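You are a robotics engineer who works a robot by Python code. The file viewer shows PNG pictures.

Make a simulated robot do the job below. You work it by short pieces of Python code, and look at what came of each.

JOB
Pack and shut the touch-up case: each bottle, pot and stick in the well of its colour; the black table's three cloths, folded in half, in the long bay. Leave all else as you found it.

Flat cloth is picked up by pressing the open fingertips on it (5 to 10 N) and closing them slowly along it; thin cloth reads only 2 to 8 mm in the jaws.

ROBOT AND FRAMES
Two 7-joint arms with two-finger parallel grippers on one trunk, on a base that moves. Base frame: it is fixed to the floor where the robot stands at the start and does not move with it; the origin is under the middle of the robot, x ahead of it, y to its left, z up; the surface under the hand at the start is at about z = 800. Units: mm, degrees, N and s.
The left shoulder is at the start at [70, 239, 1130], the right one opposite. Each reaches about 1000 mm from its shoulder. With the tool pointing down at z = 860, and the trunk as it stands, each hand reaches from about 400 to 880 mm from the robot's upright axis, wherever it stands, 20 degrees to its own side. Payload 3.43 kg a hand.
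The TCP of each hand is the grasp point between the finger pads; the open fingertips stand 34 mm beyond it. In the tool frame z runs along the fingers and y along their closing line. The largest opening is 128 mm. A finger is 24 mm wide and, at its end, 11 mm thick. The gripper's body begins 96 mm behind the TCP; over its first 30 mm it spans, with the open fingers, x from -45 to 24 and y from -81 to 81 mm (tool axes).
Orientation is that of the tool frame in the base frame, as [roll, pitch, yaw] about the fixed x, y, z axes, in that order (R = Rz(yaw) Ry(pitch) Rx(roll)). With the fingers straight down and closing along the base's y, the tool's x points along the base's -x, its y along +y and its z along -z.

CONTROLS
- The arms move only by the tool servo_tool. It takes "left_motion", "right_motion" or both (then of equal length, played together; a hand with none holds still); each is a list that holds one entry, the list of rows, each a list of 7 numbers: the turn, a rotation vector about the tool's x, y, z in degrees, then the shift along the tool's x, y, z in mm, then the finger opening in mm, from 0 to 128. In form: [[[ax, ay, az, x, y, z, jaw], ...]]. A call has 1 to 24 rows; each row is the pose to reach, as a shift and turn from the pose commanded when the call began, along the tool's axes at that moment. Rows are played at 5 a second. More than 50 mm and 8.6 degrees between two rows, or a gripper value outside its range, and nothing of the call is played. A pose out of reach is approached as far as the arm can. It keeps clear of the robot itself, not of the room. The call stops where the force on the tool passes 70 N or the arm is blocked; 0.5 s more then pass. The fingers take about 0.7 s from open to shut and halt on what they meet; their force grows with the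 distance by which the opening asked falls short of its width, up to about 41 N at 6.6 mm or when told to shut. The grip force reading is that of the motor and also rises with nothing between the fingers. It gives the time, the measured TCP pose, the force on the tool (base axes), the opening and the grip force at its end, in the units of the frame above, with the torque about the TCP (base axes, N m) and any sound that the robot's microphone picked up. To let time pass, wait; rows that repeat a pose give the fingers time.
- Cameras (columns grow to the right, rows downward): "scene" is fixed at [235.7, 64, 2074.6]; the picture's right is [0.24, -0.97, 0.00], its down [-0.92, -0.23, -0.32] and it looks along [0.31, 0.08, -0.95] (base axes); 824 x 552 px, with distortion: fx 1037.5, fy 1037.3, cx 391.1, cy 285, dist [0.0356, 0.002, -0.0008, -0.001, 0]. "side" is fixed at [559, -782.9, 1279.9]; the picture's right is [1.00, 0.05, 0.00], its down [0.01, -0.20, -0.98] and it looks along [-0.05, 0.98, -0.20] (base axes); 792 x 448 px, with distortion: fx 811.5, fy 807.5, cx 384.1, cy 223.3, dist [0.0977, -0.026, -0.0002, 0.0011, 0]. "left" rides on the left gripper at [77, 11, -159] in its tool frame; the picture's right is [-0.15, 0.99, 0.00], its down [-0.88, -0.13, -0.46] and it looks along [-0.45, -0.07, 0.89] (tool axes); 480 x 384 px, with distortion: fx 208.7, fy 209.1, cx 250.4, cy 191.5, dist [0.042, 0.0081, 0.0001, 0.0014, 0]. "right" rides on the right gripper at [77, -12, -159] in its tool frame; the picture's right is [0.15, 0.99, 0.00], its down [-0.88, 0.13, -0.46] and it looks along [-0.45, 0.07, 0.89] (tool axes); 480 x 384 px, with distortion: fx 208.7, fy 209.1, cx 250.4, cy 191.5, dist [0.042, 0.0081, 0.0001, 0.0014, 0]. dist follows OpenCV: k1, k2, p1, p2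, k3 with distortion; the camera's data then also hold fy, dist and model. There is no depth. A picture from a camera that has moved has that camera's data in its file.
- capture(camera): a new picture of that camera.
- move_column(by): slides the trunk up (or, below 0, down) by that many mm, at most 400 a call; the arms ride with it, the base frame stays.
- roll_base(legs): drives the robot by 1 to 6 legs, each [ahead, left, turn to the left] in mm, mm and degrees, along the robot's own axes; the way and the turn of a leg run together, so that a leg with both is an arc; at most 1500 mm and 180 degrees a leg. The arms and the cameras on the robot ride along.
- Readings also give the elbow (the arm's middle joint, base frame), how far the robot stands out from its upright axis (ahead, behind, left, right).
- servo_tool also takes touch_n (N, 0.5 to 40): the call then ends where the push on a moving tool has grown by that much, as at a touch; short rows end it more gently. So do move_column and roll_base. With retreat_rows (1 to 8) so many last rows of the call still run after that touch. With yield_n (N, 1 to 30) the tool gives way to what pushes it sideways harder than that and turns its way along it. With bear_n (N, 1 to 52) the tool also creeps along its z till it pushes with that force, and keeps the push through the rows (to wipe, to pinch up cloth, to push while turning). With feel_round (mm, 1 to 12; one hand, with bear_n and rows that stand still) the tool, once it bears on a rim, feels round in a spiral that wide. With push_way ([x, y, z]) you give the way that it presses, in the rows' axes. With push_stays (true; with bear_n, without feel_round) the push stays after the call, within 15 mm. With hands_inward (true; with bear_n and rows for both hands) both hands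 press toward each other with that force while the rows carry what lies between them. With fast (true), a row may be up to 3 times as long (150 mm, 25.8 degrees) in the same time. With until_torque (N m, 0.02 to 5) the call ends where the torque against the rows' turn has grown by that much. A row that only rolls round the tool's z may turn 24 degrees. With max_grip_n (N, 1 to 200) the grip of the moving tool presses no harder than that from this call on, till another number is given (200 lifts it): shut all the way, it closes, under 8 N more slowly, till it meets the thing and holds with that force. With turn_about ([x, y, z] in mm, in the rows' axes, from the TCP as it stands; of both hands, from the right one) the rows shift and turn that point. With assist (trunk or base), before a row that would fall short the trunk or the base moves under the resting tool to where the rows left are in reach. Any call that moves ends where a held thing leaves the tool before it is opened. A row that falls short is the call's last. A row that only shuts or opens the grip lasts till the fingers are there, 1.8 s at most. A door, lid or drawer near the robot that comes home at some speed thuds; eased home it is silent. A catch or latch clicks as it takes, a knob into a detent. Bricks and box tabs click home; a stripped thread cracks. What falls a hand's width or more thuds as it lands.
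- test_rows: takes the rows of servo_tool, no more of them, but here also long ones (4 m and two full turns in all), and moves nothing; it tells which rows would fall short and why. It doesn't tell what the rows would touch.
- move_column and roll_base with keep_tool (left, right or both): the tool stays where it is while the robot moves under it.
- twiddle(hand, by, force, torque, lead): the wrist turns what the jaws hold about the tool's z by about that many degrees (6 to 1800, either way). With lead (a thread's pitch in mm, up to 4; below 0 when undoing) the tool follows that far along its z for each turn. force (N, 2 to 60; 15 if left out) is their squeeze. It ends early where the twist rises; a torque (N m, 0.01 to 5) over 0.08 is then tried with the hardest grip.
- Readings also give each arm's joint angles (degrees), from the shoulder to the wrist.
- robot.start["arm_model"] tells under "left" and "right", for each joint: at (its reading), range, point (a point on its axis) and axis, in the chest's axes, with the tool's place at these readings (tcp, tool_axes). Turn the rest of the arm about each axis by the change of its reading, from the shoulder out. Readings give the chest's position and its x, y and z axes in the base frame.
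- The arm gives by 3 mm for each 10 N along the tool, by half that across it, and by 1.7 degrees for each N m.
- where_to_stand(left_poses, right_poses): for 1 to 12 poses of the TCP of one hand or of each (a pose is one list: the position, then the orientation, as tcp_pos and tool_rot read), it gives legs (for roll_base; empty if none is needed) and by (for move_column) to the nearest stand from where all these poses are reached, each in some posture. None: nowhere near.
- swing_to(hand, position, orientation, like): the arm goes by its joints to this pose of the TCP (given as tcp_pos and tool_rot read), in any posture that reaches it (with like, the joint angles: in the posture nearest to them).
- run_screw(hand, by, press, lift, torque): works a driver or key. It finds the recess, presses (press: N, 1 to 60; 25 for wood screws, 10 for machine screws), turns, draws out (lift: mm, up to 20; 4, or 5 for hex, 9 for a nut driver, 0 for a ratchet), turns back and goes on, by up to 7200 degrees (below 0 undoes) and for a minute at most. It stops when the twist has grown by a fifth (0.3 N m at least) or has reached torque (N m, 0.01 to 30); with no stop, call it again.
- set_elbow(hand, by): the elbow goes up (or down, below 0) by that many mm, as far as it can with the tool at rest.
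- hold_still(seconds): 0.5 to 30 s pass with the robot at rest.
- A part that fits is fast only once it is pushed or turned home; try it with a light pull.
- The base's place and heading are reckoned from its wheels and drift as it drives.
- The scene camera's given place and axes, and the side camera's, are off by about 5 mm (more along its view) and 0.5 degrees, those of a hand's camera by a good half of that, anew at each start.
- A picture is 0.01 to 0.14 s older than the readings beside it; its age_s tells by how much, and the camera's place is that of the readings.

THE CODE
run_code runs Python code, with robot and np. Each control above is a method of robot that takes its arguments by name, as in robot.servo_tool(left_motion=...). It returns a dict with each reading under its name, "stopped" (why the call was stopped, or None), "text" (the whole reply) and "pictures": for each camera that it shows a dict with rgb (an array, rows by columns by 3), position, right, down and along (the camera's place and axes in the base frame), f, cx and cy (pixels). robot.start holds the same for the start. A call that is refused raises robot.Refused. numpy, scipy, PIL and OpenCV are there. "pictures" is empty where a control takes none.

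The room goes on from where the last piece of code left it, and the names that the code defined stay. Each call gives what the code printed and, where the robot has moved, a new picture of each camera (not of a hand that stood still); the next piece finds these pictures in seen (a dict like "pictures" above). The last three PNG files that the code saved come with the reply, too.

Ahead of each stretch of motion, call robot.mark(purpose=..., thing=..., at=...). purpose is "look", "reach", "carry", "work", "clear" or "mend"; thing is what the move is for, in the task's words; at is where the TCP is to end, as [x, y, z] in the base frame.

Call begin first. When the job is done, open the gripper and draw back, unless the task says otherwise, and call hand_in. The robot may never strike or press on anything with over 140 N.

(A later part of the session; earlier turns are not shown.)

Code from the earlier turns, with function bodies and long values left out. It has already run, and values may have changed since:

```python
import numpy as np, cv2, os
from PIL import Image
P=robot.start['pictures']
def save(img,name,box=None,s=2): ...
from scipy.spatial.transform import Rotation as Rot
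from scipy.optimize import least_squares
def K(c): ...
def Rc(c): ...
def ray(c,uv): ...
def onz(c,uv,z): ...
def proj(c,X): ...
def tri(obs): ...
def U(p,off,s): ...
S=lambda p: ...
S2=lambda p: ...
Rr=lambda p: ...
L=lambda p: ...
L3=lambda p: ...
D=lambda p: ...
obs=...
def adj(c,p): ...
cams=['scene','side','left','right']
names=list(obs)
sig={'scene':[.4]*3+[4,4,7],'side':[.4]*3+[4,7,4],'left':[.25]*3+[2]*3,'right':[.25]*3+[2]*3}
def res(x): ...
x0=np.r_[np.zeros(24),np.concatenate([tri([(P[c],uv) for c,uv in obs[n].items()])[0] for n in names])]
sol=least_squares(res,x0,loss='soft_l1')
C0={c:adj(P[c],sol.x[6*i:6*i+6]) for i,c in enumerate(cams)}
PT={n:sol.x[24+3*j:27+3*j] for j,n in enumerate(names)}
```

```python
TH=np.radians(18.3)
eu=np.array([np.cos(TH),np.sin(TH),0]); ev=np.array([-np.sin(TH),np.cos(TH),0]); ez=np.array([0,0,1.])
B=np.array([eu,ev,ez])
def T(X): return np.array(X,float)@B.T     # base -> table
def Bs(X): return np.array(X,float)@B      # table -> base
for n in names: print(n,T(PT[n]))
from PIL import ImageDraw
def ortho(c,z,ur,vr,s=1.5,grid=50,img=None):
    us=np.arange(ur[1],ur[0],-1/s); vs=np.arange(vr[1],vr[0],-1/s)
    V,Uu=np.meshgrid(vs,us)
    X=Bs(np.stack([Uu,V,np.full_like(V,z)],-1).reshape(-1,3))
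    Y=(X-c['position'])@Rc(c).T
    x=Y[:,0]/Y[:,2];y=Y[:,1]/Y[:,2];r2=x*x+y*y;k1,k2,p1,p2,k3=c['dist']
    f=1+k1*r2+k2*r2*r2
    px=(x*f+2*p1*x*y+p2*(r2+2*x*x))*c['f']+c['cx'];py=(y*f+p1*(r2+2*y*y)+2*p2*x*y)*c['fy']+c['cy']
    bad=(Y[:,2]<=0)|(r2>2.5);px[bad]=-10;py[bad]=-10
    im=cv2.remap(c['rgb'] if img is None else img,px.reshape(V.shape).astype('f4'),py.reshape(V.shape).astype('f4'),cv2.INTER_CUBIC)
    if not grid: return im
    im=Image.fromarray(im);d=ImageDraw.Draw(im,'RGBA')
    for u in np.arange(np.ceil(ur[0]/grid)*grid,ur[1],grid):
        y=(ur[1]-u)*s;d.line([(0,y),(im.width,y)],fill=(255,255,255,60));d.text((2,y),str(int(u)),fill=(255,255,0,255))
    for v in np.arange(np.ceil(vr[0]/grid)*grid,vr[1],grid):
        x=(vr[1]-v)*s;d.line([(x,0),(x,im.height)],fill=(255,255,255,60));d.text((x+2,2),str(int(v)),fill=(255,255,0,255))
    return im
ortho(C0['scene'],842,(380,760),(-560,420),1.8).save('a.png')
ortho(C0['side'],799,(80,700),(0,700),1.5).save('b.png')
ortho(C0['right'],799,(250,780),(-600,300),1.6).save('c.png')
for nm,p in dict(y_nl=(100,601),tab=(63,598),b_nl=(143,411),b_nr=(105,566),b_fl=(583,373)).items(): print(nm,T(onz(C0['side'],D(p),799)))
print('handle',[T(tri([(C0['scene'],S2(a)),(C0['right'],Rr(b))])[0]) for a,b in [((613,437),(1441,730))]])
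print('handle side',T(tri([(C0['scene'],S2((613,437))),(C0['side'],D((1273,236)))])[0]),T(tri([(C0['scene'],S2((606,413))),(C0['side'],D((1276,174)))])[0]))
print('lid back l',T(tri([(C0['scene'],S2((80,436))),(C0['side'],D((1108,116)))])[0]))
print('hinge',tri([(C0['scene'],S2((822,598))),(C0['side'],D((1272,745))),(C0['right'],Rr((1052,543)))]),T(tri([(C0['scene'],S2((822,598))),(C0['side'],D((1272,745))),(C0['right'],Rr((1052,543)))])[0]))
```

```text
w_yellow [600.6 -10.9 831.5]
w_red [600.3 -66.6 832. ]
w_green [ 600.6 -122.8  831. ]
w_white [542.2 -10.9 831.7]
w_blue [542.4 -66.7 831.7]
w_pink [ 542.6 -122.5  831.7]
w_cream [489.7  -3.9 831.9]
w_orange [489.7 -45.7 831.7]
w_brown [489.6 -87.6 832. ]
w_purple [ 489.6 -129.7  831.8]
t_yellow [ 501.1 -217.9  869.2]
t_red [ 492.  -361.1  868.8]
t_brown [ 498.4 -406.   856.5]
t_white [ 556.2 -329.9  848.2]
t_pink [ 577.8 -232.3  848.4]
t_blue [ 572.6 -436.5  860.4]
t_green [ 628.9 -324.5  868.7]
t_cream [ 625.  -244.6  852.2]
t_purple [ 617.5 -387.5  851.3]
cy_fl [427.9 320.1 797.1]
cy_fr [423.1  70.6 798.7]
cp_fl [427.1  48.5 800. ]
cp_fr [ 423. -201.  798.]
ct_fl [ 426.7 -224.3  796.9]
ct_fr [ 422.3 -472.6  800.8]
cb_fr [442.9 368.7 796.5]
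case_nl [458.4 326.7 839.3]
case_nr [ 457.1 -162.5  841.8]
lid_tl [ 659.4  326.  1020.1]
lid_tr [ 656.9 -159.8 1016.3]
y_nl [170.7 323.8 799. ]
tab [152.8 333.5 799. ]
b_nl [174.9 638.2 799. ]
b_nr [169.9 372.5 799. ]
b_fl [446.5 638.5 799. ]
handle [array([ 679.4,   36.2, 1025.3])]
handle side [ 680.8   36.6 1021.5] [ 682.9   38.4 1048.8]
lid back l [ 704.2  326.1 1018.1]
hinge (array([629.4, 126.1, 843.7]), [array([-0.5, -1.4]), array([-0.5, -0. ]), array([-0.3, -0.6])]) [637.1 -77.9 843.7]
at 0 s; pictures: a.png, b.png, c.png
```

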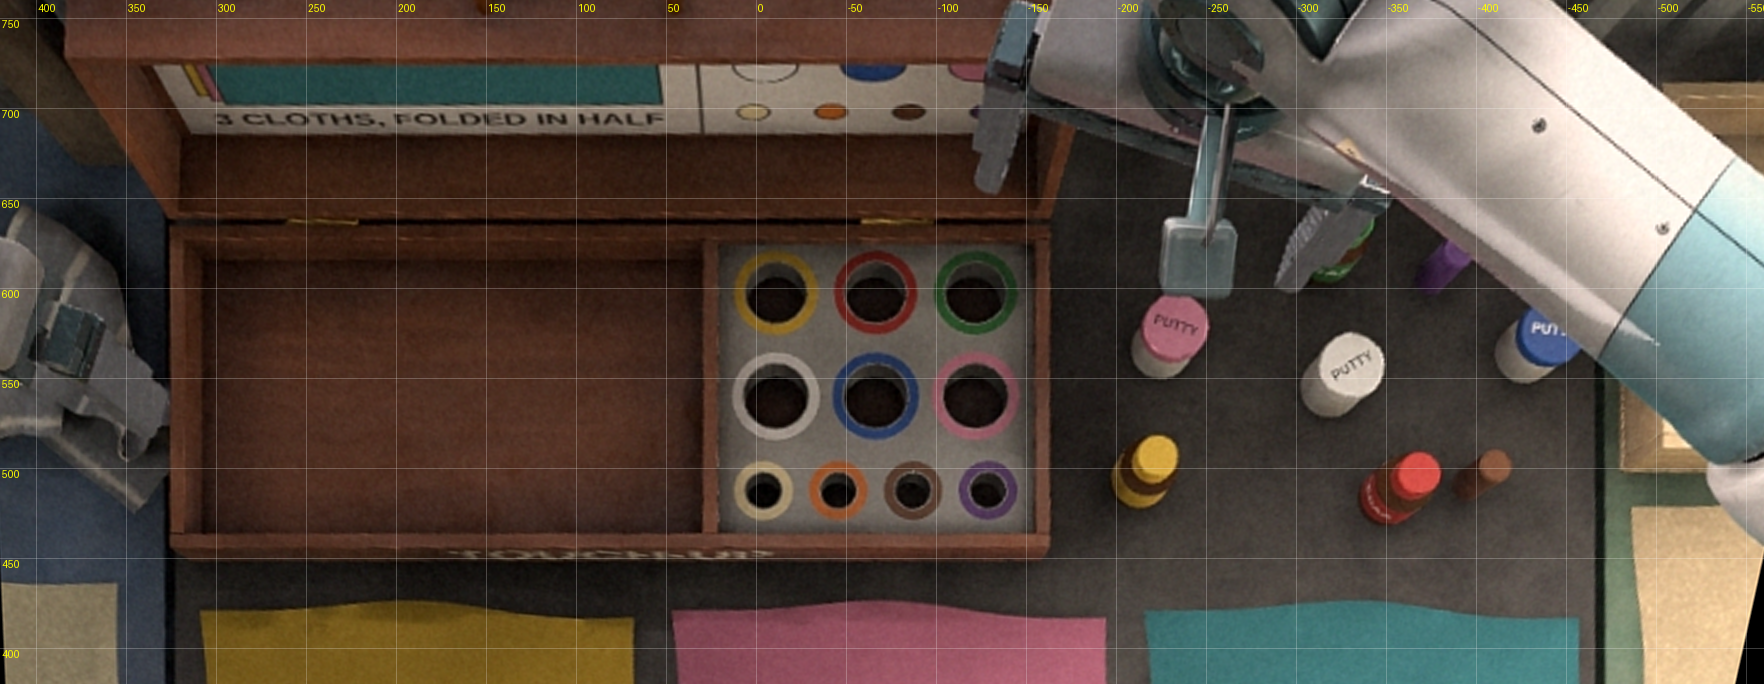

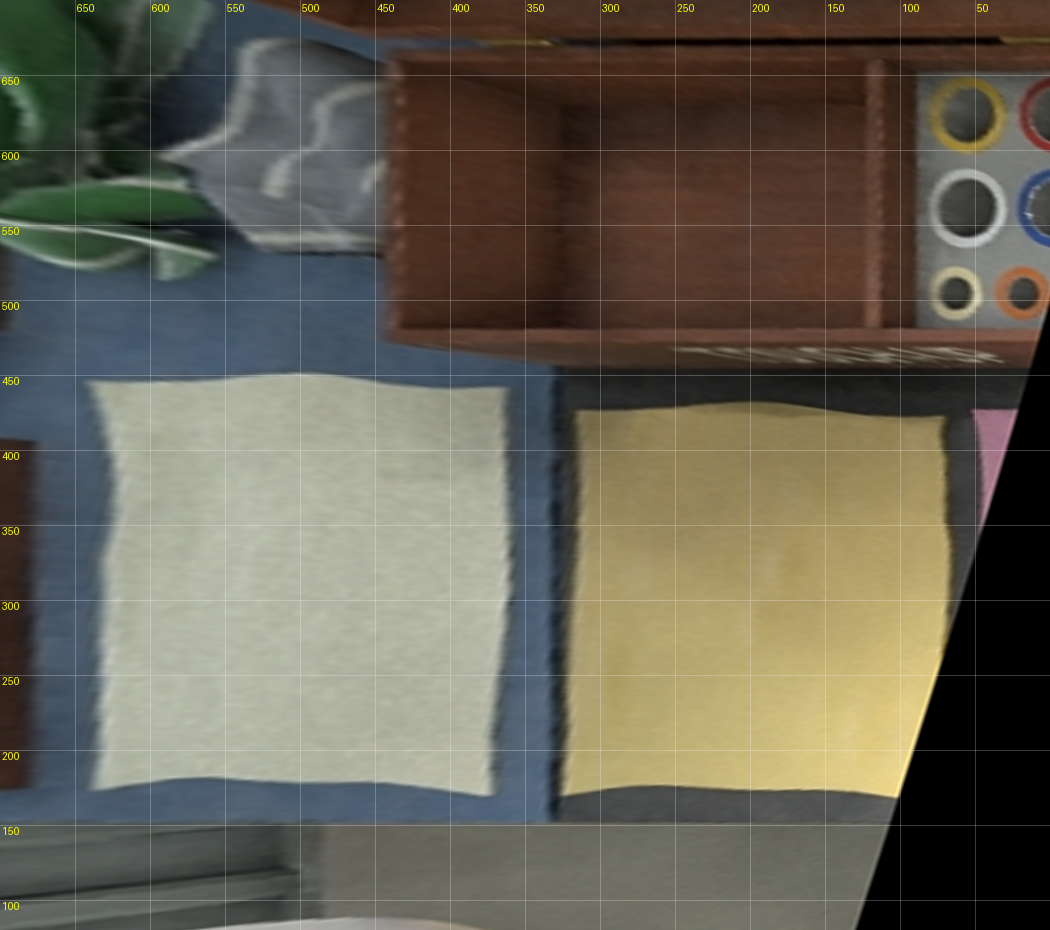

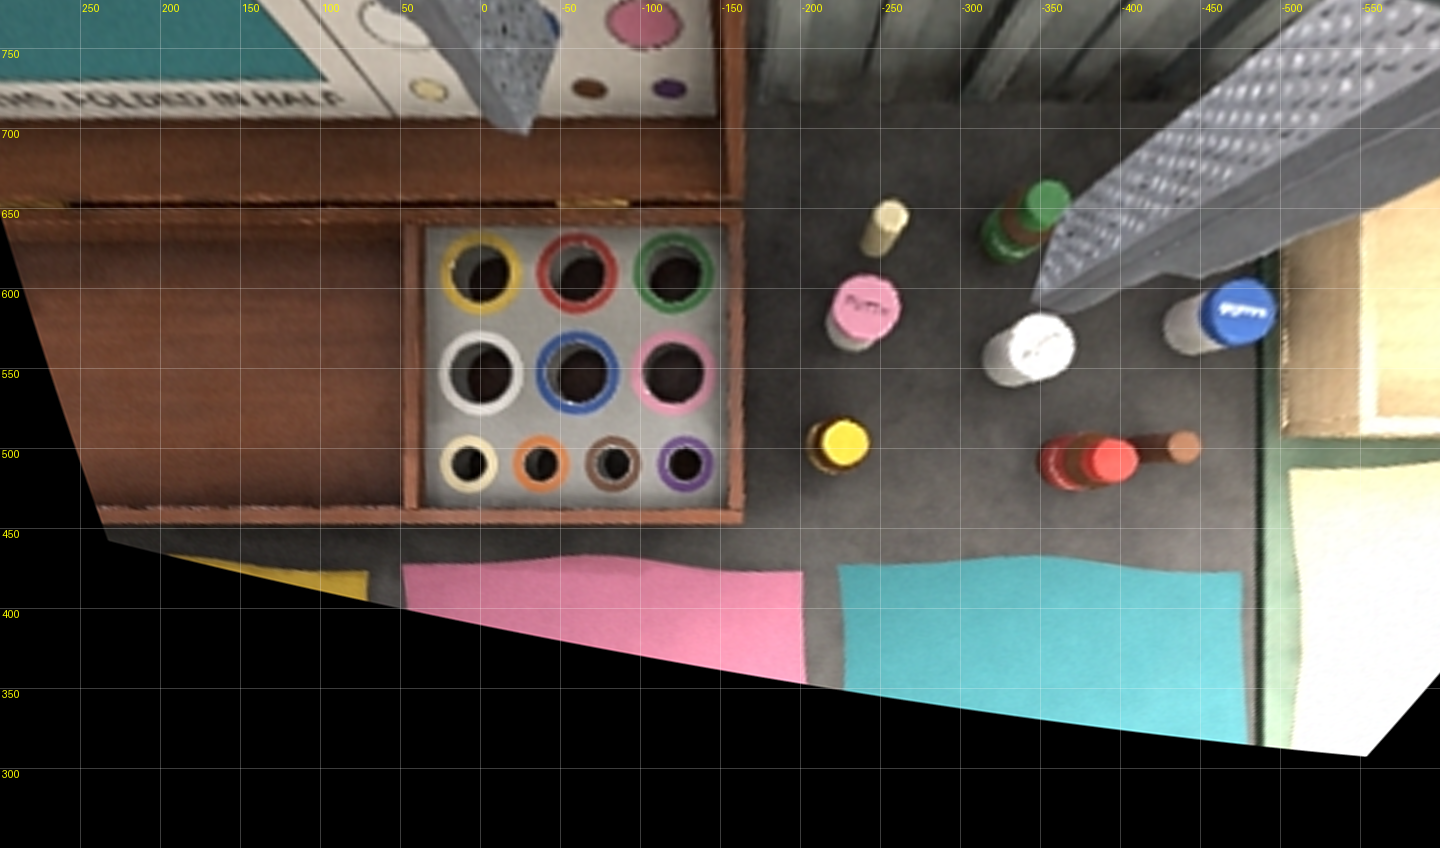

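```python
from scipy.spatial.transform import Slerp
print('orange',T(onz(C0['left'],L((140,873)),852)),'blue',T(onz(C0['right'],Rr((442,543)),848.4)),'brown',T(onz(C0['right'],Rr((437,401)),852)),T(onz(C0['scene'],S((1493,653)),852)))
# sill: intersect lines seen in scene and side
def plane(c,a,b):
    d=ray(c,[a,b]);n=np.cross(d[0],d[1]);return n/np.linalg.norm(n),c['position']
def line_uz(p1,p2):
    A=[];b=[]
    for n,o in(p1,p2):
        nt=T(n);A.append([nt[0],nt[2]]);b.append(n@o)
    return np.linalg.solve(A,b)
print('sill front top',line_uz(plane(C0['scene'],S2((0,402)),S2((1000,322))),plane(C0['side'],D((1232,108)),D((1680,318)))))
ST=dict(robot.start)
LOG=[]
def upd(r):
    for k,v in r.items():
        if k!='pictures': ST[k]=v
    return r
def pose(h):
    return np.array(ST[h+'_tcp_pos'],float),Rot.from_euler('xyz',ST[h+'_tool_rot'],degrees=True)
def ori(yaw=0,lean=0,side=0):
    # fingers down, closing along v, camera to the robot; yaw about vertical; lean>0: wrist leans toward the robot (about v)
    R0=Rot.from_matrix(np.array([-eu,ev,-ez]).T)
    return Rot.from_rotvec(eu*np.radians(side))*Rot.from_rotvec(-ev*np.radians(lean))*Rot.from_rotvec(ez*np.radians(yaw))*R0
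def tcp_at(tip,R,d=34): return Bs(tip)-R.apply([0,0,d])
def tip_of(h,d=34):
    p,R=pose(h);return T(p+R.apply([0,0,d]))
def rows(h,poses):
    p0,R0=pose(h);out=[]
    for p,R,j in poses:
        out.append([float(x) for x in np.r_[(R0.inv()*R).as_rotvec(degrees=True),R0.inv().apply(p-p0),j]])
    return [out]
def bez(pts,n=300):
    pts=np.array(pts,float);t=np.linspace(0,1,n)[:,None,None];Q=np.broadcast_to(pts,(n,)+pts.shape)
    while Q.shape[1]>1: Q=Q[:,:-1]*(1-t)+Q[:,1:]*t
    return Q[:,0]
def rounded(w,r=40):
    w=[np.array(x,float) for x in w];out=[w[0]]
    for i in range(1,len(w)-1):
        a,b,c=w[i-1],w[i],w[i+1];ri=r[i-1] if np.ndim(r) else r
        la,lc=np.linalg.norm(b-a),np.linalg.norm(c-b)
        da=min(ri,la*(1 if i==1 else .5));dc=min(ri,lc*(1 if i==len(w)-2 else .5))
        out+=list(bez([b+(a-b)/la*da,b,b+(c-b)/lc*dc],30))
    out.append(w[-1]);return np.array(out)
def ease(n,a=0.3):
    t=(np.arange(400)+.5)/400;v=np.minimum(1,np.minimum(t,1-t)/a*0.85+0.15);s=np.r_[0,np.cumsum(v)];s/=s[-1]
    return np.interp(np.arange(1,n+1)/n,np.linspace(0,1,401),s)
def along(curve,f):
    s=np.r_[0,np.cumsum(np.linalg.norm(np.diff(curve,axis=0),axis=1)+1e-9)]
    return np.array([np.interp(f*s[-1],s,curve[:,i]) for i in range(3)]).T
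def plan(h,way,R1,jaw,r=40,step=42,n=None,rwin=(0,1),jwin=(0,1),j0=None,d=34):
    """way: fingertip waypoints in table frame"""
    p0,R0=pose(h);curve=rounded([tip_of(h,d)]+list(way),r)
    j0=min(128,ST[h+'_width']) if j0 is None else j0
    sl=Slerp([0,1],Rot.concatenate([R0,R1]))
    for m in ([n] if n else range(2,25)):
        f=ease(m);tips=along(curve,f);w=lambda x,a:np.clip((x-a[0])/(a[1]-a[0]),0,1)
        Rs=sl(w(f,rwin));ps=[(tcp_at(tips[i],Rs[i],d),Rs[i],j0+(jaw-j0)*w(f[i],jwin)) for i in range(m)]
        pp=[p0]+[q[0] for q in ps];RR=[R0]+[q[1] for q in ps]
        ds=max(np.linalg.norm(pp[i+1]-pp[i]) for i in range(m));da=max(np.degrees((RR[i].inv()*RR[i+1]).magnitude()) for i in range(m))
        if ds<=step and da<=7.8: return ps
    if ds<=49.5 and da<=8.5: return ps
    raise Exception(('too long',ds,da))
def rep(r,hs=('left','right')):
    print('t',r.get('t'),'stopped',r.get('stopped'),[ (k,r[k]) for k in r if 'sound' in k])
    for h in hs: print(h,'tip',tip_of(h),'rot',ST[h+'_tool_rot'],'w',ST[h+'_width'],'grip',ST[h+'_finger_force'],'F',T(ST[h+'_wrist_force']),'J',ST[h+'_joint angles'])
def go(left=None,right=None,**kw):
    a={}
    if left is not None: a['left_motion']=rows('left',left)
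    if right is not None: a['right_motion']=rows('right',right)
    r=upd(robot.servo_tool(**a,**kw));LOG.append(r)
    rep(r,[h for h,x in(('left',left),('right',right)) if x is not None]);return r
def test(left=None,right=None):
    a={}
    if left is not None: a['left_motion']=rows('left',left)
    if right is not None: a['right_motion']=rows('right',right)
    r=robot.test_rows(**a);print(r['text']);return r
Rb=ori(0,10)
print(Rb.as_euler('xyz',degrees=True),T(Rb.apply([0,0,1])*100))
pts=[(501,-218,900),(501,-218,853),(600,-11,930),(600,-11,860),(492,-361,930),(492,-361,853),(629,-324,853),(600,-122,860)]
test(right=[(tcp_at(p,Rb),Rb,40) for p in pts])
R0_=ori(0,0)
pts=[(567,-430,900),(567,-430,835),(542,-11,844),(680,-440,838),(490,-4,844),(497,-403,838)]
test(right=[(tcp_at(p,R0_),R0_,40) for p in pts])
```

```text
orange [ 660.6 -405.9  852. ] blue [ 574.9 -444.2  848.4] brown [ 498.6 -408.7  852. ] [ 499.2 -407.3  852. ]
sill front top [ 715.1 1053.3]
[-180.    10.  -161.7] [ 17.4  -0.  -98.5]
every row is in reach
every row is in reach
at 0 s; pictures: scene, side
```

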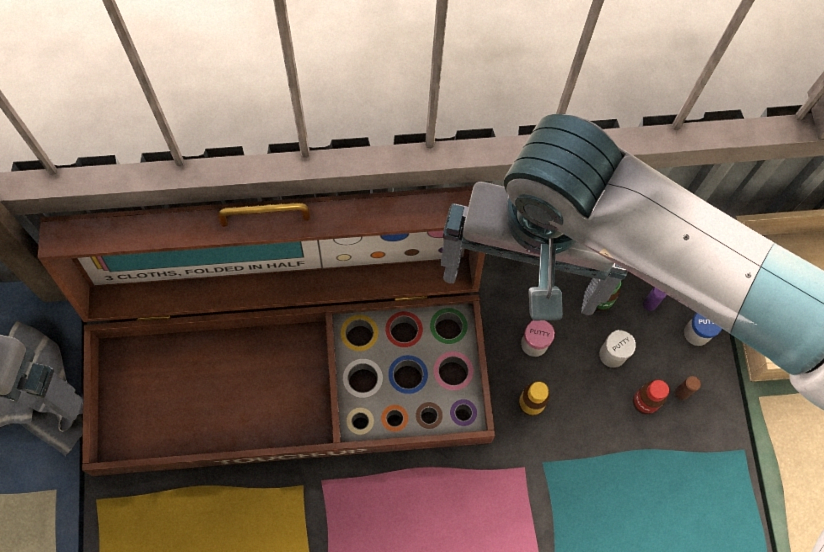

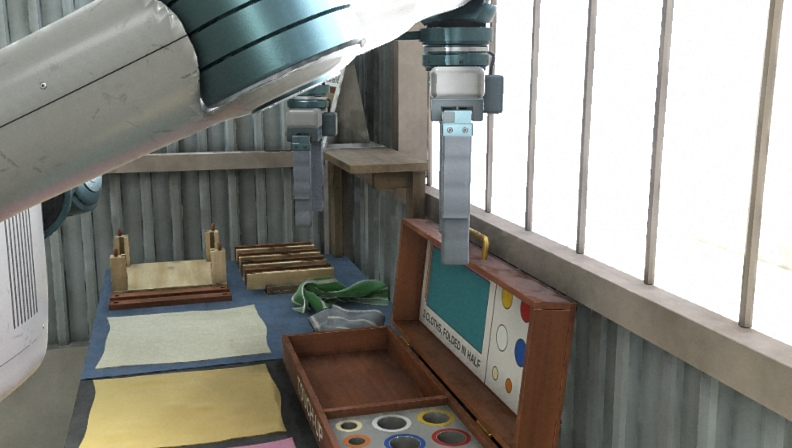

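```python
robot.mark(purpose="reach",thing="yellow bottle",at=list(tcp_at((502.5,-218,853),Rb)))
ps=plan('right',[(502.5,-218,960),(502.5,-218,893)],Rb,44,r=60,rwin=(0,.8),jwin=(0,.8))
print(len(ps))
r=go(right=ps)
print(r['text'])
```

```text
8
t 2.9 stopped None []
right tip [ 501.7 -218.1  893.8] rot [179.9, 10.1, -161.7] w 43.9 grip 0.0 F [-0.1  0.3  0.5] J [100.4, 26.4, -97.7, 117.2, -92.9, 79.9, -107.1]
t: 2.9
left_tcp_pos: [375.0, 494.7, 1063.4]
left_tool_rot: [-179.8, 0.1, 179.9]
left_wrist_force: [0.0, -0.1, 0.1]
left_ft_torque: [0.03, -0.01, -0.02]
left_width: 128.1
left_finger_force: 0.1
left_joint angles: [13.5, 111.8, -0.8, 123.1, 115.0, -89.0, 30.1]
left_elbow: [65.0, 637.0, 1292.1]
right_tcp_pos: [539.2, -51.5, 927.3]
right_tool_rot: [179.9, 10.1, -161.7]
right_wrist_force: [-0.2, 0.2, 0.5]
right_ft_torque: [-0.05, -0.05, -0.01]
right_width: 43.9
right_finger_force: 0.0
right_joint angles: [100.4, 26.4, -97.7, 117.2, -92.9, 79.9, -107.1]
right_elbow: [462.0, -401.0, 1198.0]
right joints allow a turn about the tool's z of: [280.0, -60.0]
trunk travel left (down, up): [-610.0, 330.0]
robot x, y, heading: [0.5, -0.5, -0.2]
stands out: [570.0, 300.0, 720.0, 470.0]
chest position: [3.4, 1.7, 1129.6]
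chest axes: [[1.0, 0.0, -0.003], [0.0, 1.0, -0.0015], [0.003, 0.0015, 1.0]]
at 3 s; pictures: scene, right, side
```

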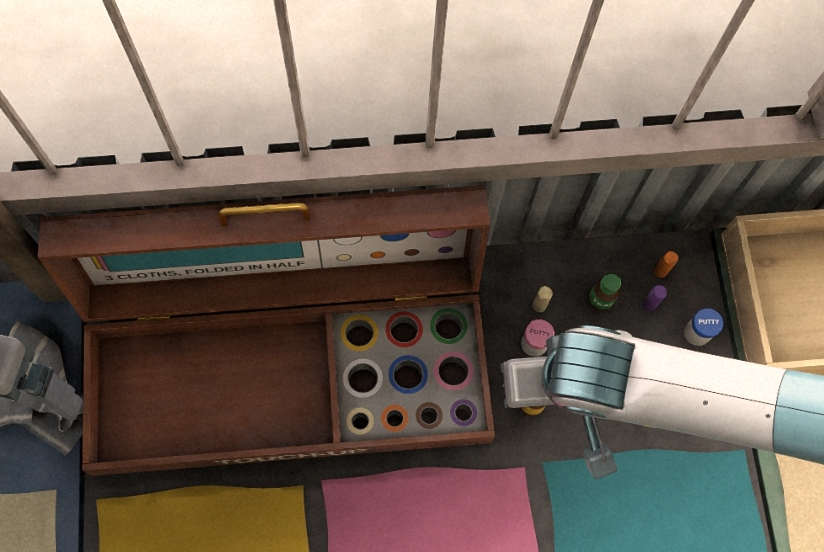

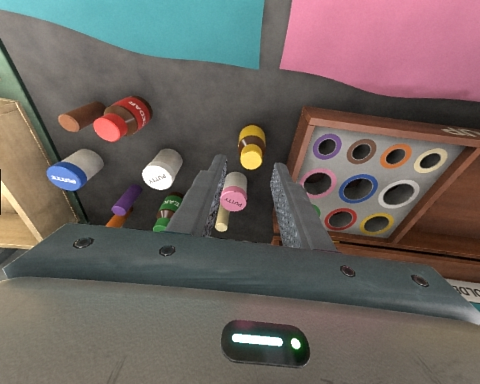

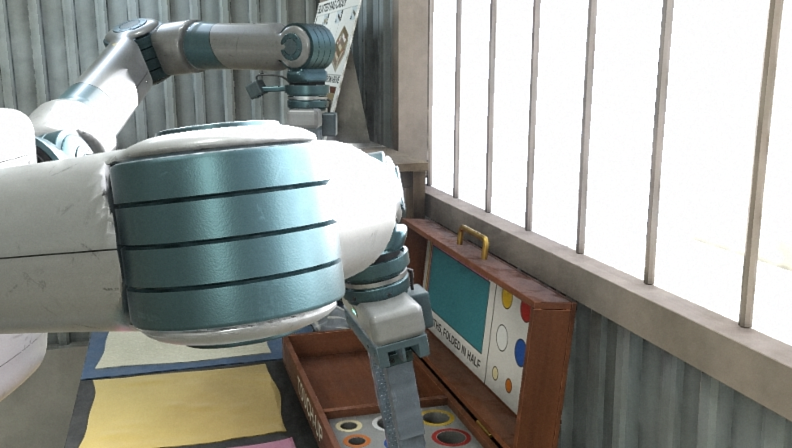

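```python
V={}
def keep(name,h='right',pics=None):
    pics=pics or seen
    V[name]=dict(cam=dict(pics[h]),pose=pose(h),w=ST[h+'_width'],h=h)
V['s0']=dict(cam=dict(P['right']),pose=(np.array(robot.start['right_tcp_pos']),Rot.from_euler('xyz',robot.start['right_tool_rot'],degrees=True)),w=128,h='right')
keep('s1'); SC1=dict(seen['scene']); SD1=dict(seen['side'])
save(seen['right']['rgb'],'a.png',(30,80,260,250),7)
save(seen['right']['rgb'],'b.png',(200,90,470,260),6)
save(seen['scene']['rgb'],'c.png',(510,235,740,365),7)
```

```text
at 3 s; pictures: a.png, b.png, c.png
```

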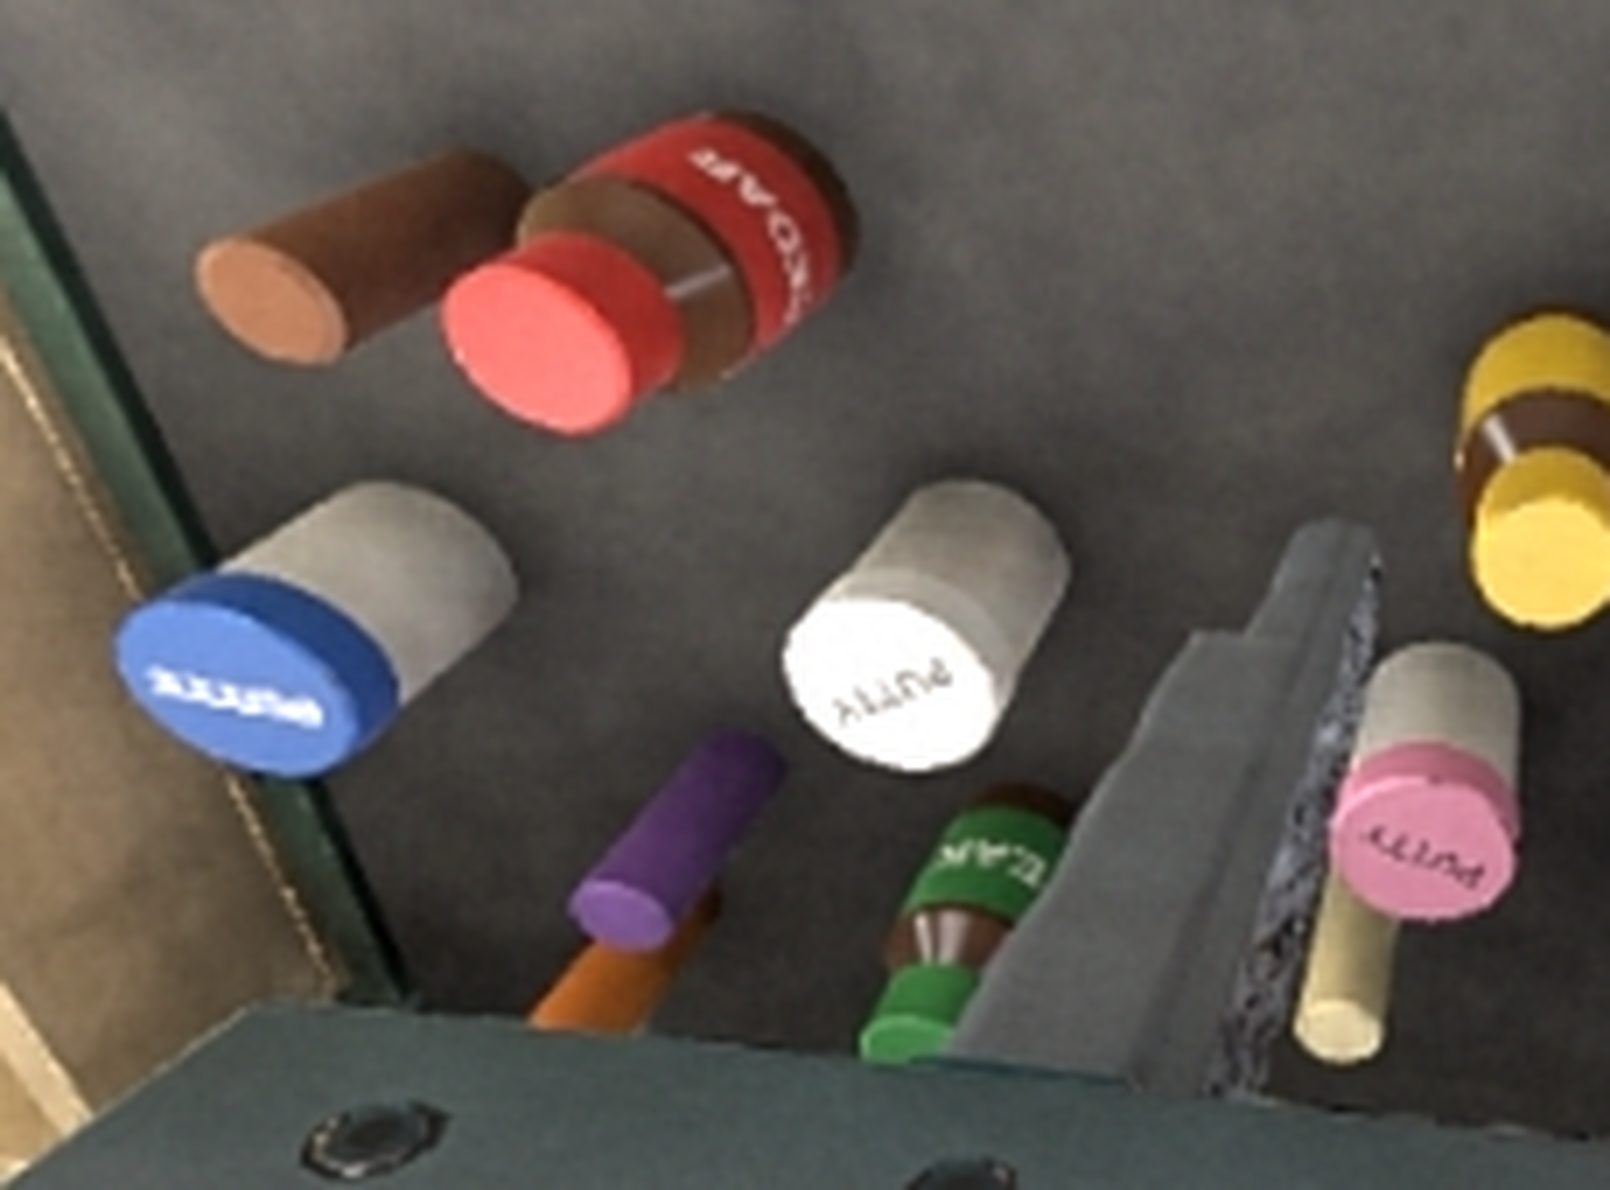

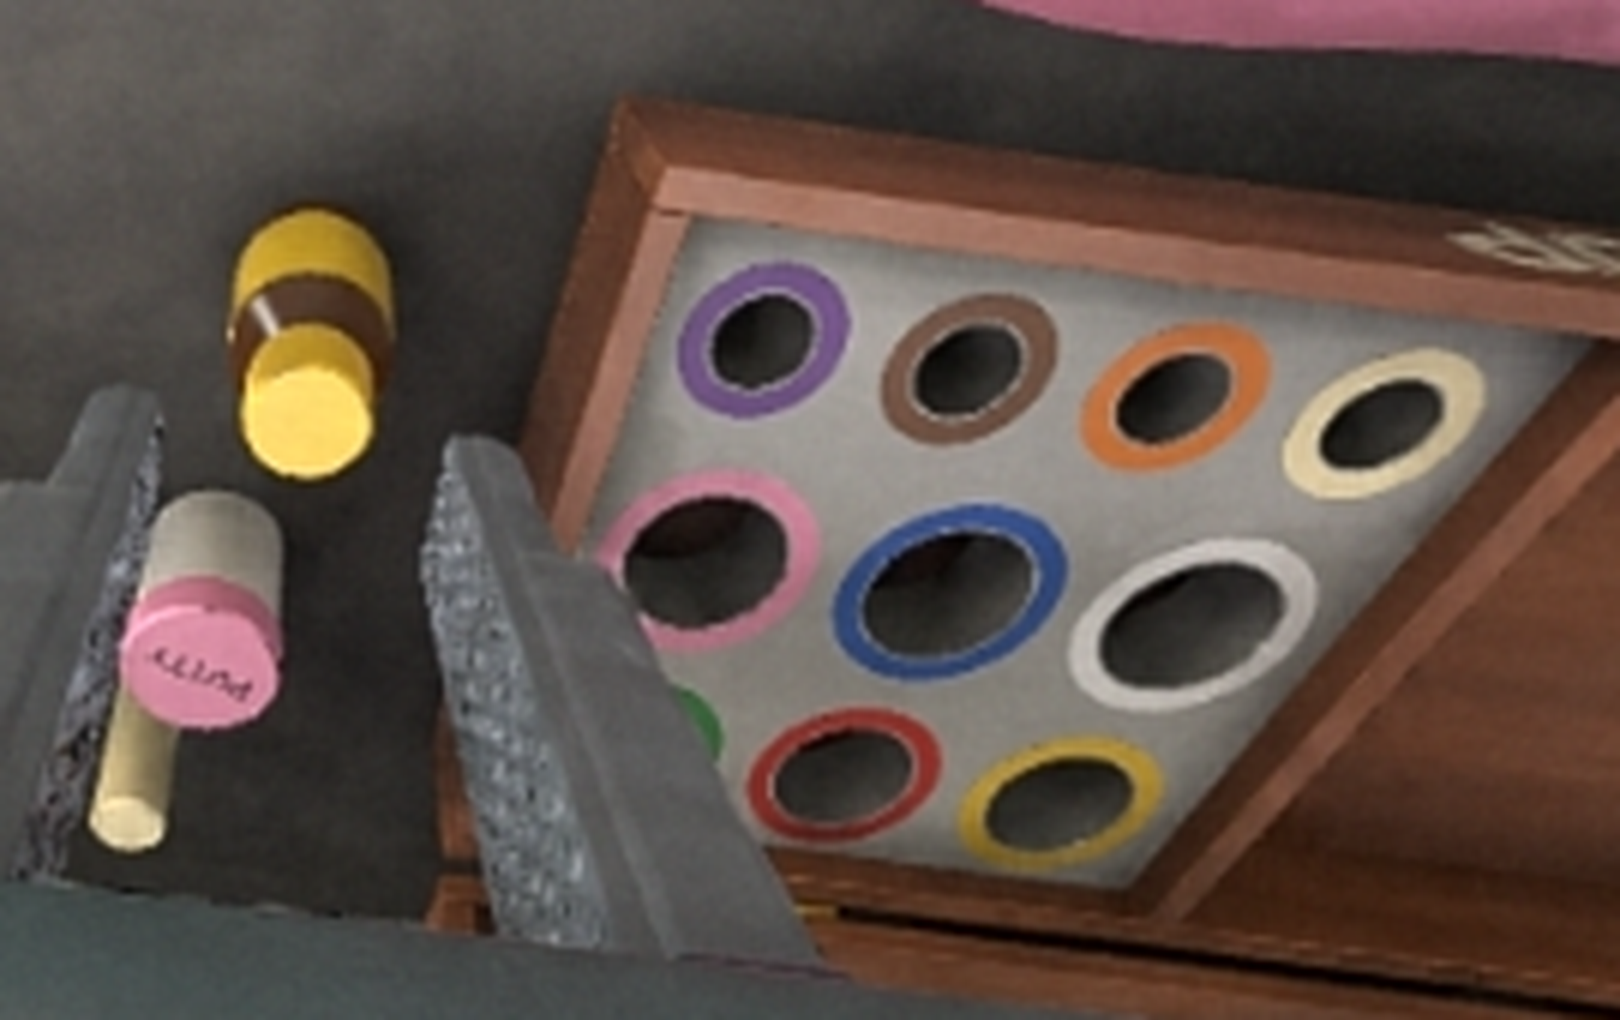

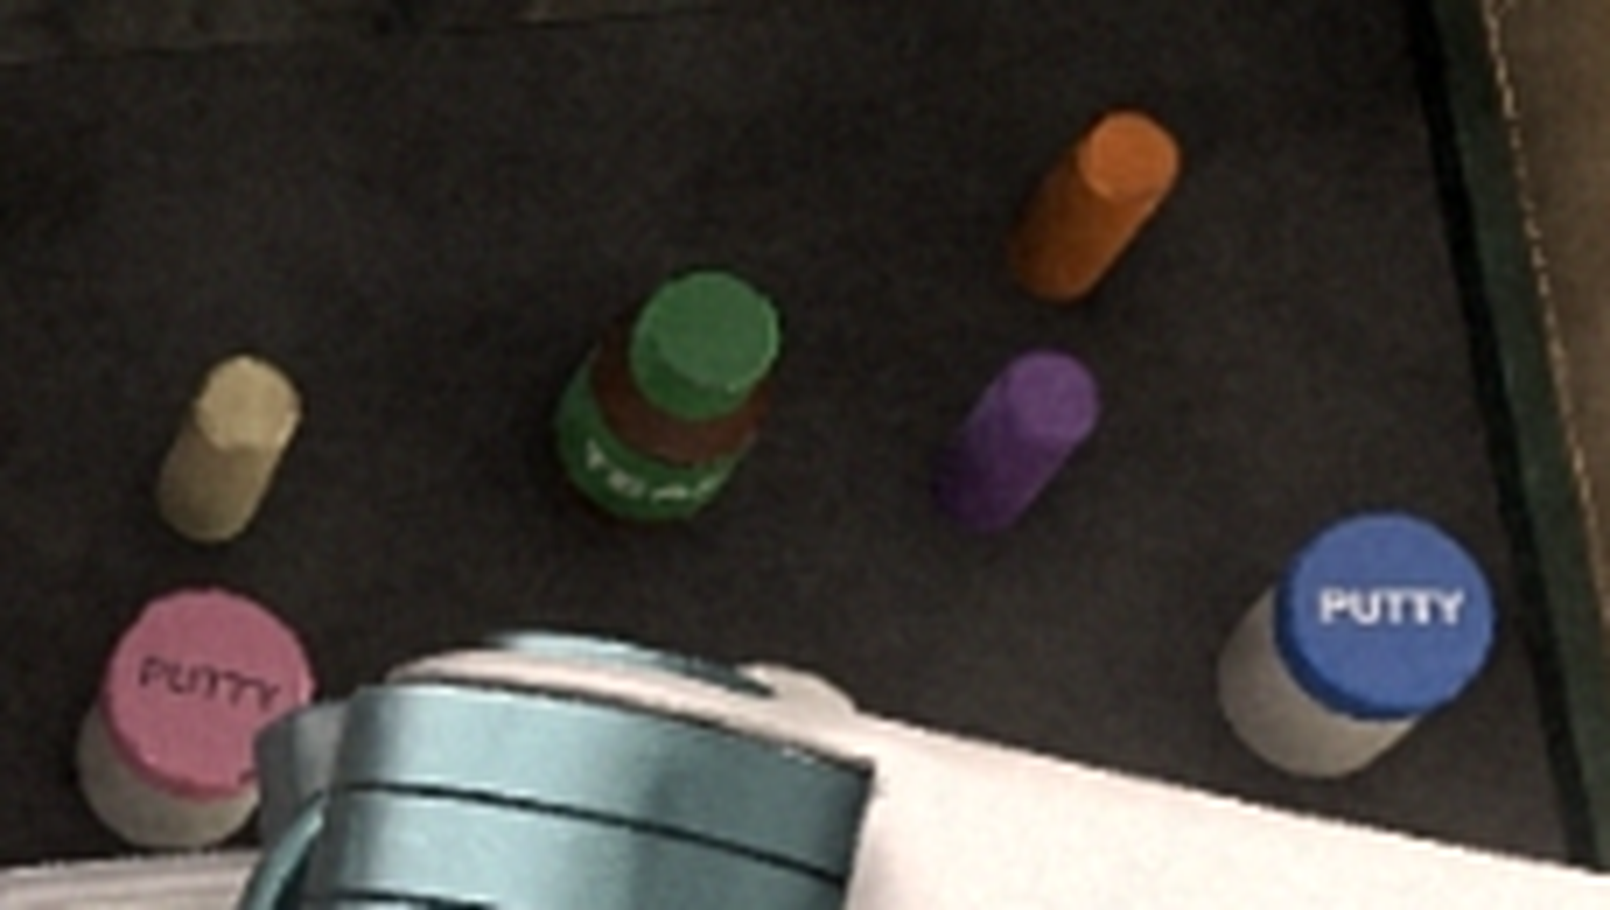

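```python
from scipy.ndimage import map_coordinates, gaussian_filter1d
def samp(c,Xt):
    p=proj(c,Bs(Xt.reshape(-1,3)));im=c['rgb'].astype(float)
    return np.stack([map_coordinates(im[...,k],[p[:,1],p[:,0]],order=3,mode='nearest') for k in range(3)],-1).reshape(Xt.shape)
def circ(c,cen,r,win=2.5,arc=None,fixr=False,N=60,its=3):
    cen=np.array(cen,float);a=np.linspace(0,2*np.pi,N,endpoint=False) if arc is None else np.radians(np.linspace(arc[0],arc[1],N))
    for it in range(its):
        dr=np.arange(-win-.5,win+.51,.1);dirs=np.c_[np.cos(a),np.sin(a),0*a]
        X=cen+dirs[:,None,:]*(r+dr)[None,:,None]
        col=samp(c,X);g=np.linalg.norm(gaussian_filter1d(col,3,axis=1,order=1),axis=2)[:,5:-5]
        k=g.argmax(1);ok=(k>0)&(k<g.shape[1]-1)&(g.max(1)>0.3*np.median(g.max(1)))
        pts=(cen+dirs*(r+dr[5:-5][k])[:,None])[ok,:2]
        if len(pts)<10: return cen,r,9,0
        f=lambda x:np.linalg.norm(pts-x[:2],axis=1)-(r if fixr else x[2])
        s=least_squares(f,np.r_[cen[:2],r],loss='cauchy',f_scale=.3)
        cen=np.r_[s.x[:2],cen[2]];r=r if fixr else s.x[2];e=s.fun;win=max(1.6,win*.7)
    inl=np.abs(e)<.7
    return cen,r,float(np.sqrt(np.mean(e[inl]**2))) if inl.any() else 9,inl.sum()/N
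def corr(c,p):
    c=dict(c);M=Rc(c).T;M2=M@Rot.from_rotvec(np.radians(p[:3])).as_matrix()
    c['right'],c['down'],c['along']=M2.T;c['position']=c['position']+M@p[3:6];return c
CAL={}
for c in cams:
    M=Rc(P[c]);CAL[c]=np.r_[Rot.from_matrix(M@Rc(C0[c]).T).as_rotvec(degrees=True),M@(C0[c]['position']-P[c]['position'])]
PTt={n:T(PT[n]) for n in names}
RAD={'w_'+k:r for k,r in dict(yellow=23,red=23,green=23,white=24,blue=24,pink=24,cream=16,orange=16,brown=16,purple=16).items()}
np.set_printoptions(precision=2,suppress=True)
for nm,c in (('scene',corr(SC1,CAL['scene'])),('s0',corr(V['s0']['cam'],CAL['right'])),('s1',corr(V['s1']['cam'],CAL['right']))):
    print(nm)
    for n,r in RAD.items():
        ce,rr,e,fr=circ(c,np.r_[PTt[n][:2],831.8],r,win=3);ci=circ(c,ce,rr-6,win=1.5)
        print(' ',n,ce,round(rr,2),round(e,2),round(fr,2),'inner',round(ci[1],2))
```

```text
scene
  w_yellow [600.62 -10.82 831.8 ] 23.41 0.24 0.95 inner 17.0
  w_red [600.63 -66.71 831.8 ] 23.25 0.16 1.0 inner 16.65
  w_green [ 600.58 -122.63  831.8 ] 23.35 0.15 0.98 inner 16.63
  w_white [542.63 -10.81 831.8 ] 24.45 0.16 1.0 inner 18.28
  w_blue [542.68 -66.7  831.8 ] 24.32 0.17 1.0 inner 17.57
  w_pink [ 542.84 -122.58  831.8 ] 24.46 0.31 0.93 inner 17.94
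  w_cream [489.75  -3.84 831.8 ] 16.47 0.14 1.0 inner 10.14
  w_orange [489.91 -45.67 831.8 ] 16.26 0.17 0.98 inner 9.88
  w_brown [489.78 -87.63 831.8 ] 16.37 0.15 1.0 inner 9.72
  w_purple [ 489.85 -129.57  831.8 ] 16.41 0.14 1.0 inner 9.73
s0
  w_yellow [601.05 -11.07 831.8 ] 23.63 0.2 0.92 inner 16.91
  w_red [601.21 -67.15 831.8 ] 23.34 0.27 0.98 inner 16.23
  w_green [ 601.25 -123.16  831.8 ] 23.36 0.22 0.98 inner 16.41
  w_white [543.04 -11.06 831.8 ] 24.56 0.18 1.0 inner 18.17
  w_blue [543.05 -67.08 831.8 ] 24.26 0.22 1.0 inner 17.36
  w_pink [ 543.09 -123.11  831.8 ] 24.61 0.26 0.98 inner 17.81
  w_cream [489.96  -4.03 831.8 ] 16.56 0.18 1.0 inner 10.14
  w_orange [490.01 -46.12 831.8 ] 16.35 0.19 0.98 inner 9.78
  w_brown [489.95 -88.04 831.8 ] 16.34 0.18 1.0 inner 9.42
  w_purple [ 489.96 -130.11  831.8 ] 16.26 0.22 0.98 inner 9.4
s1
  w_yellow [602.05  -9.32 831.8 ] 23.59 0.27 0.87 inner 17.15
  w_red [602.11 -65.51 831.8 ] 23.46 0.21 1.0 inner 16.53
  w_green [ 603.29 -123.1   831.8 ] 25.02 0.29 0.42 inner 19.88
  w_white [543.87  -9.47 831.8 ] 24.58 0.21 1.0 inner 18.36
  w_blue [543.84 -65.57 831.8 ] 24.51 0.18 1.0 inner 17.57
  w_pink [ 544.12 -121.4   831.8 ] 24.56 0.28 0.82 inner 18.03
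  w_cream [490.57  -2.51 831.8 ] 16.52 0.23 1.0 inner 10.17
  w_orange [490.54 -44.72 831.8 ] 16.49 0.23 0.97 inner 9.93
  w_brown [490.66 -86.63 831.8 ] 16.48 0.14 1.0 inner 9.76
  w_purple [ 490.68 -128.7   831.8 ] 16.49 0.17 1.0 inner 9.78
at 3 s; pictures: none, as the robot has not moved
```

```python
RAD={'w_'+k:r for k,r in dict(yellow=23.4,red=23.35,green=23.35,white=24.5,blue=24.35,pink=24.45,cream=16.5,orange=16.4,brown=16.4,purple=16.4).items()}
OB={}   # view -> {point: uv}
VIEW={'scene':('scene',P['scene']),'side':('side',P['side']),'left0':('left',P['left']),'s0':('right',V['s0']['cam']),'s1':('right',V['s1']['cam'])}
for n,o in obs.items():
    if n in('case_nl','t_blue','t_purple'): o={k:v for k,v in o.items() if k!='scene'}
    for c,uv in o.items(): OB.setdefault({'right':'s0','left':'left0'}.get(c,c),{})[n]=(uv,.5)
def rings(view,c,skip=(),minfr=.7,show=False):
    for n,r in RAD.items():
        if n[2:] in skip: continue
        p=proj(c,Bs(PTt[n]))
        if not(10<p[0]<c['rgb'].shape[1]-10 and 10<p[1]<c['rgb'].shape[0]-10): continue
        ce,rr,e,fr=circ(c,PTt[n],r,win=2.8,fixr=True)
        if show: print(n,ce-PTt[n],round(e,2),round(fr,2))
        if fr>=minfr and e<.33: OB.setdefault(view,{})[n]=(proj(c,Bs(ce)),.15 if fr>.85 else .3)
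rings('scene',corr(SC1,CAL['scene']));rings('s0',corr(V['s0']['cam'],CAL['right']));rings('s1',corr(V['s1']['cam'],CAL['right']))
A_=lambda p:U(p,(30,80),7);B_=lambda p:U(p,(200,90),6);C_=lambda p:U(p,(510,235),7)
for n,uv in dict(t_brown=A_((271,301)),t_red=A_((538,346)),t_blue=A_((241,687)),t_white=A_((890,684)),t_purple=A_((622,914)),t_pink=A_((1425,848)),t_cream=A_((1338,1030)),t_yellow=B_((306,421)),case_nr=B_((665,167))).items(): OB['s1'][n]=(uv,.4)
for n,uv in dict(t_cream=C_((249,403)),t_green=C_((709,334)),t_purple=C_((1048,397)),t_orange=C_((1129,157)),t_blue=C_((1389,607))).items(): OB['scene'][n]=(uv,.4)
OB['left0']['t_orange']=(L((140,873)),.5);PTt['t_orange']=np.array([660,-406,852.])
for k in 'yellow red green white pink blue cream brown purple orange'.split(): pass
def bundle(show=True):
    global CAL,PTt,VC
    nm=list(PTt);hv=[v for v in VIEW if VIEW[v][0] in('left','right')]
    def unpack(x):
        cal={c:x[6*i:6*i+6] for i,c in enumerate(cams)};o=24
        vc={v:x[o+6*i:o+6*i+6] for i,v in enumerate(hv)};o+=6*len(hv)
        return cal,vc,{n:x[o+3*j:o+3*j+3] for j,n in enumerate(nm)}
    def res(x):
        cal,vc,pt=unpack(x);r=[]
        for c in cams: r.append(cal[c]/np.array([.4]*3+[4,4,7] if c in('scene','side') else [.25]*3+[2,2,3]))
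        for v in hv: r.append(vc[v]/np.array([.06]*3+[.35]*3))
        for v,(c,cam) in VIEW.items():
            if v not in OB: continue
            cc=corr(cam,cal[c]+vc.get(v,0));ks=list(OB[v])
            r.append(((proj(cc,Bs(np.array([pt[k] for k in ks])))-np.array([OB[v][k][0] for k in ks]))/np.array([OB[v][k][1] for k in ks])[:,None]).ravel())
        for grp in (list(RAD),['t_yellow','t_red','t_green'],['t_white','t_pink','t_blue'],['t_cream','t_brown','t_purple','t_orange'],['cy_fl','cy_fr','cp_fl','cp_fr','ct_fl','ct_fr']):
            z=np.array([pt[k][2] for k in grp]);r.append((z-z.mean())/(.1 if grp[0][0]!='c' else .7))
        cc=corr(TOOLCAM,cal['right'])
        for X,uv,s in TOOLOBS: r.append((proj(cc,X)-uv)/s)
        return np.concatenate(r)
    x0=np.concatenate([CAL[c] for c in cams]+[VC.get(v,np.zeros(6)) for v in hv]+[PTt[n] for n in nm])
    s=least_squares(res,x0,loss='soft_l1',max_nfev=30);CAL,VC,PTt=unpack(s.x)
    if show:
        print('rms',np.std(s.fun));[print(c,CAL[c]) for c in cams];[print(v,VC[v]) for v in hv[-3:]]
VC={};TOOLOBS=[]
def toolcam(v):
    c=dict(V[v]['cam']);p,R=V[v]['pose']
    for a in('right','down','along'): c[a]=R.inv().apply(c[a])
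    c['position']=R.inv().apply(c['position']-p);return c
TOOLCAM=toolcam('s1');print(TOOLCAM['position'],toolcam('s0')['position'])
bundle()
for n in PTt: print(n,PTt[n])
# finger overlay
def overlay(c,curves,box,s,name,base=False):
    im=Image.fromarray(c['rgb']).crop(box);im=im.resize((int(im.width*s),int(im.height*s)),Image.BICUBIC);d=ImageDraw.Draw(im)
    for X in curves:
        p=(proj(c,np.array(X,float) if base else Bs(X))-box[:2]+.5)*s-.5
        d.line([tuple(q) for q in p],fill=(0,255,255),width=1)
    im.save(name)
def ring3(c,r,z=None):
    a=np.linspace(0,2*np.pi,50);return np.c_[c[0]+r*np.cos(a),c[1]+r*np.sin(a),np.full(50,c[2] if z is None else z)]
tc=corr(toolcam('s1'),CAL['right']);w=V['s1']['w']/2
overlay(tc,[[(12,s*w,-20),(12,s*w,34),(-12,s*w,34),(-12,s*w,-20)] for s in(1,-1)]+[[(12,s*w,34),(12,s*(w+11),34),(12,s*(w+11),0)] for s in(1,-1)],(180,115,330,260),8,'a.png',base=True)
```

```text
[  77.14  -11.   -160.64] [  77.56  -11.3  -160.63]
rms 0.4382579487662827
scene [ 0.19  0.38  0.19  1.45  2.45 -0.98]
side [ 0.05  0.1   0.16 -1.9   0.47 -0.52]
left [ 0.   -0.14 -0.07  0.26  0.48 -3.38]
right [ 0.13  0.15 -0.14  0.14  0.15  4.55]
left0 [ 0.   -0.01 -0.    0.01  0.01 -0.03]
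s0 [ 0.    0.   -0.    0.05 -0.01  0.07]
s1 [ 0.    0.   -0.   -0.04  0.02 -0.03]
w_yellow [599.7  -10.69 834.3 ]
w_red [599.7  -66.47 834.31]
w_green [ 599.67 -122.32  834.3 ]
w_white [541.86 -10.67 834.31]
w_blue [541.87 -66.47 834.3 ]
w_pink [ 541.95 -122.2   834.31]
w_cream [489.04  -3.65 834.31]
w_orange [489.11 -45.51 834.28]
w_brown [489.06 -87.33 834.31]
w_purple [ 489.08 -129.18  834.31]
t_yellow [ 500.36 -217.66  871.58]
t_red [ 490.66 -359.88  871.58]
t_brown [ 498.13 -406.31  855.  ]
t_white [ 554.76 -328.72  851.45]
t_pink [ 576.45 -231.19  851.46]
t_blue [ 573.82 -440.03  851.46]
t_green [ 627.39 -323.12  871.59]
t_cream [ 625.68 -244.2   855.  ]
t_purple [ 616.19 -385.33  855.  ]
cy_fl [427.27 319.66 801.14]
cy_fr [422.41  70.83 801.37]
cp_fl [426.43  48.89 802.16]
cp_fr [ 422.33 -200.13  801.27]
ct_fl [ 426.01 -223.06  801.02]
ct_fr [ 421.64 -471.97  801.31]
cb_fr [442.3  368.16 800.5 ]
case_nl [455.59 329.3  842.44]
case_nr [ 456.23 -161.89  844.47]
lid_tl [ 657.84  324.7  1024.3 ]
lid_tr [ 656.23 -159.3  1018.03]
t_orange [ 659.8  -407.04  854.99]
at 3 s; pictures: a.png
```

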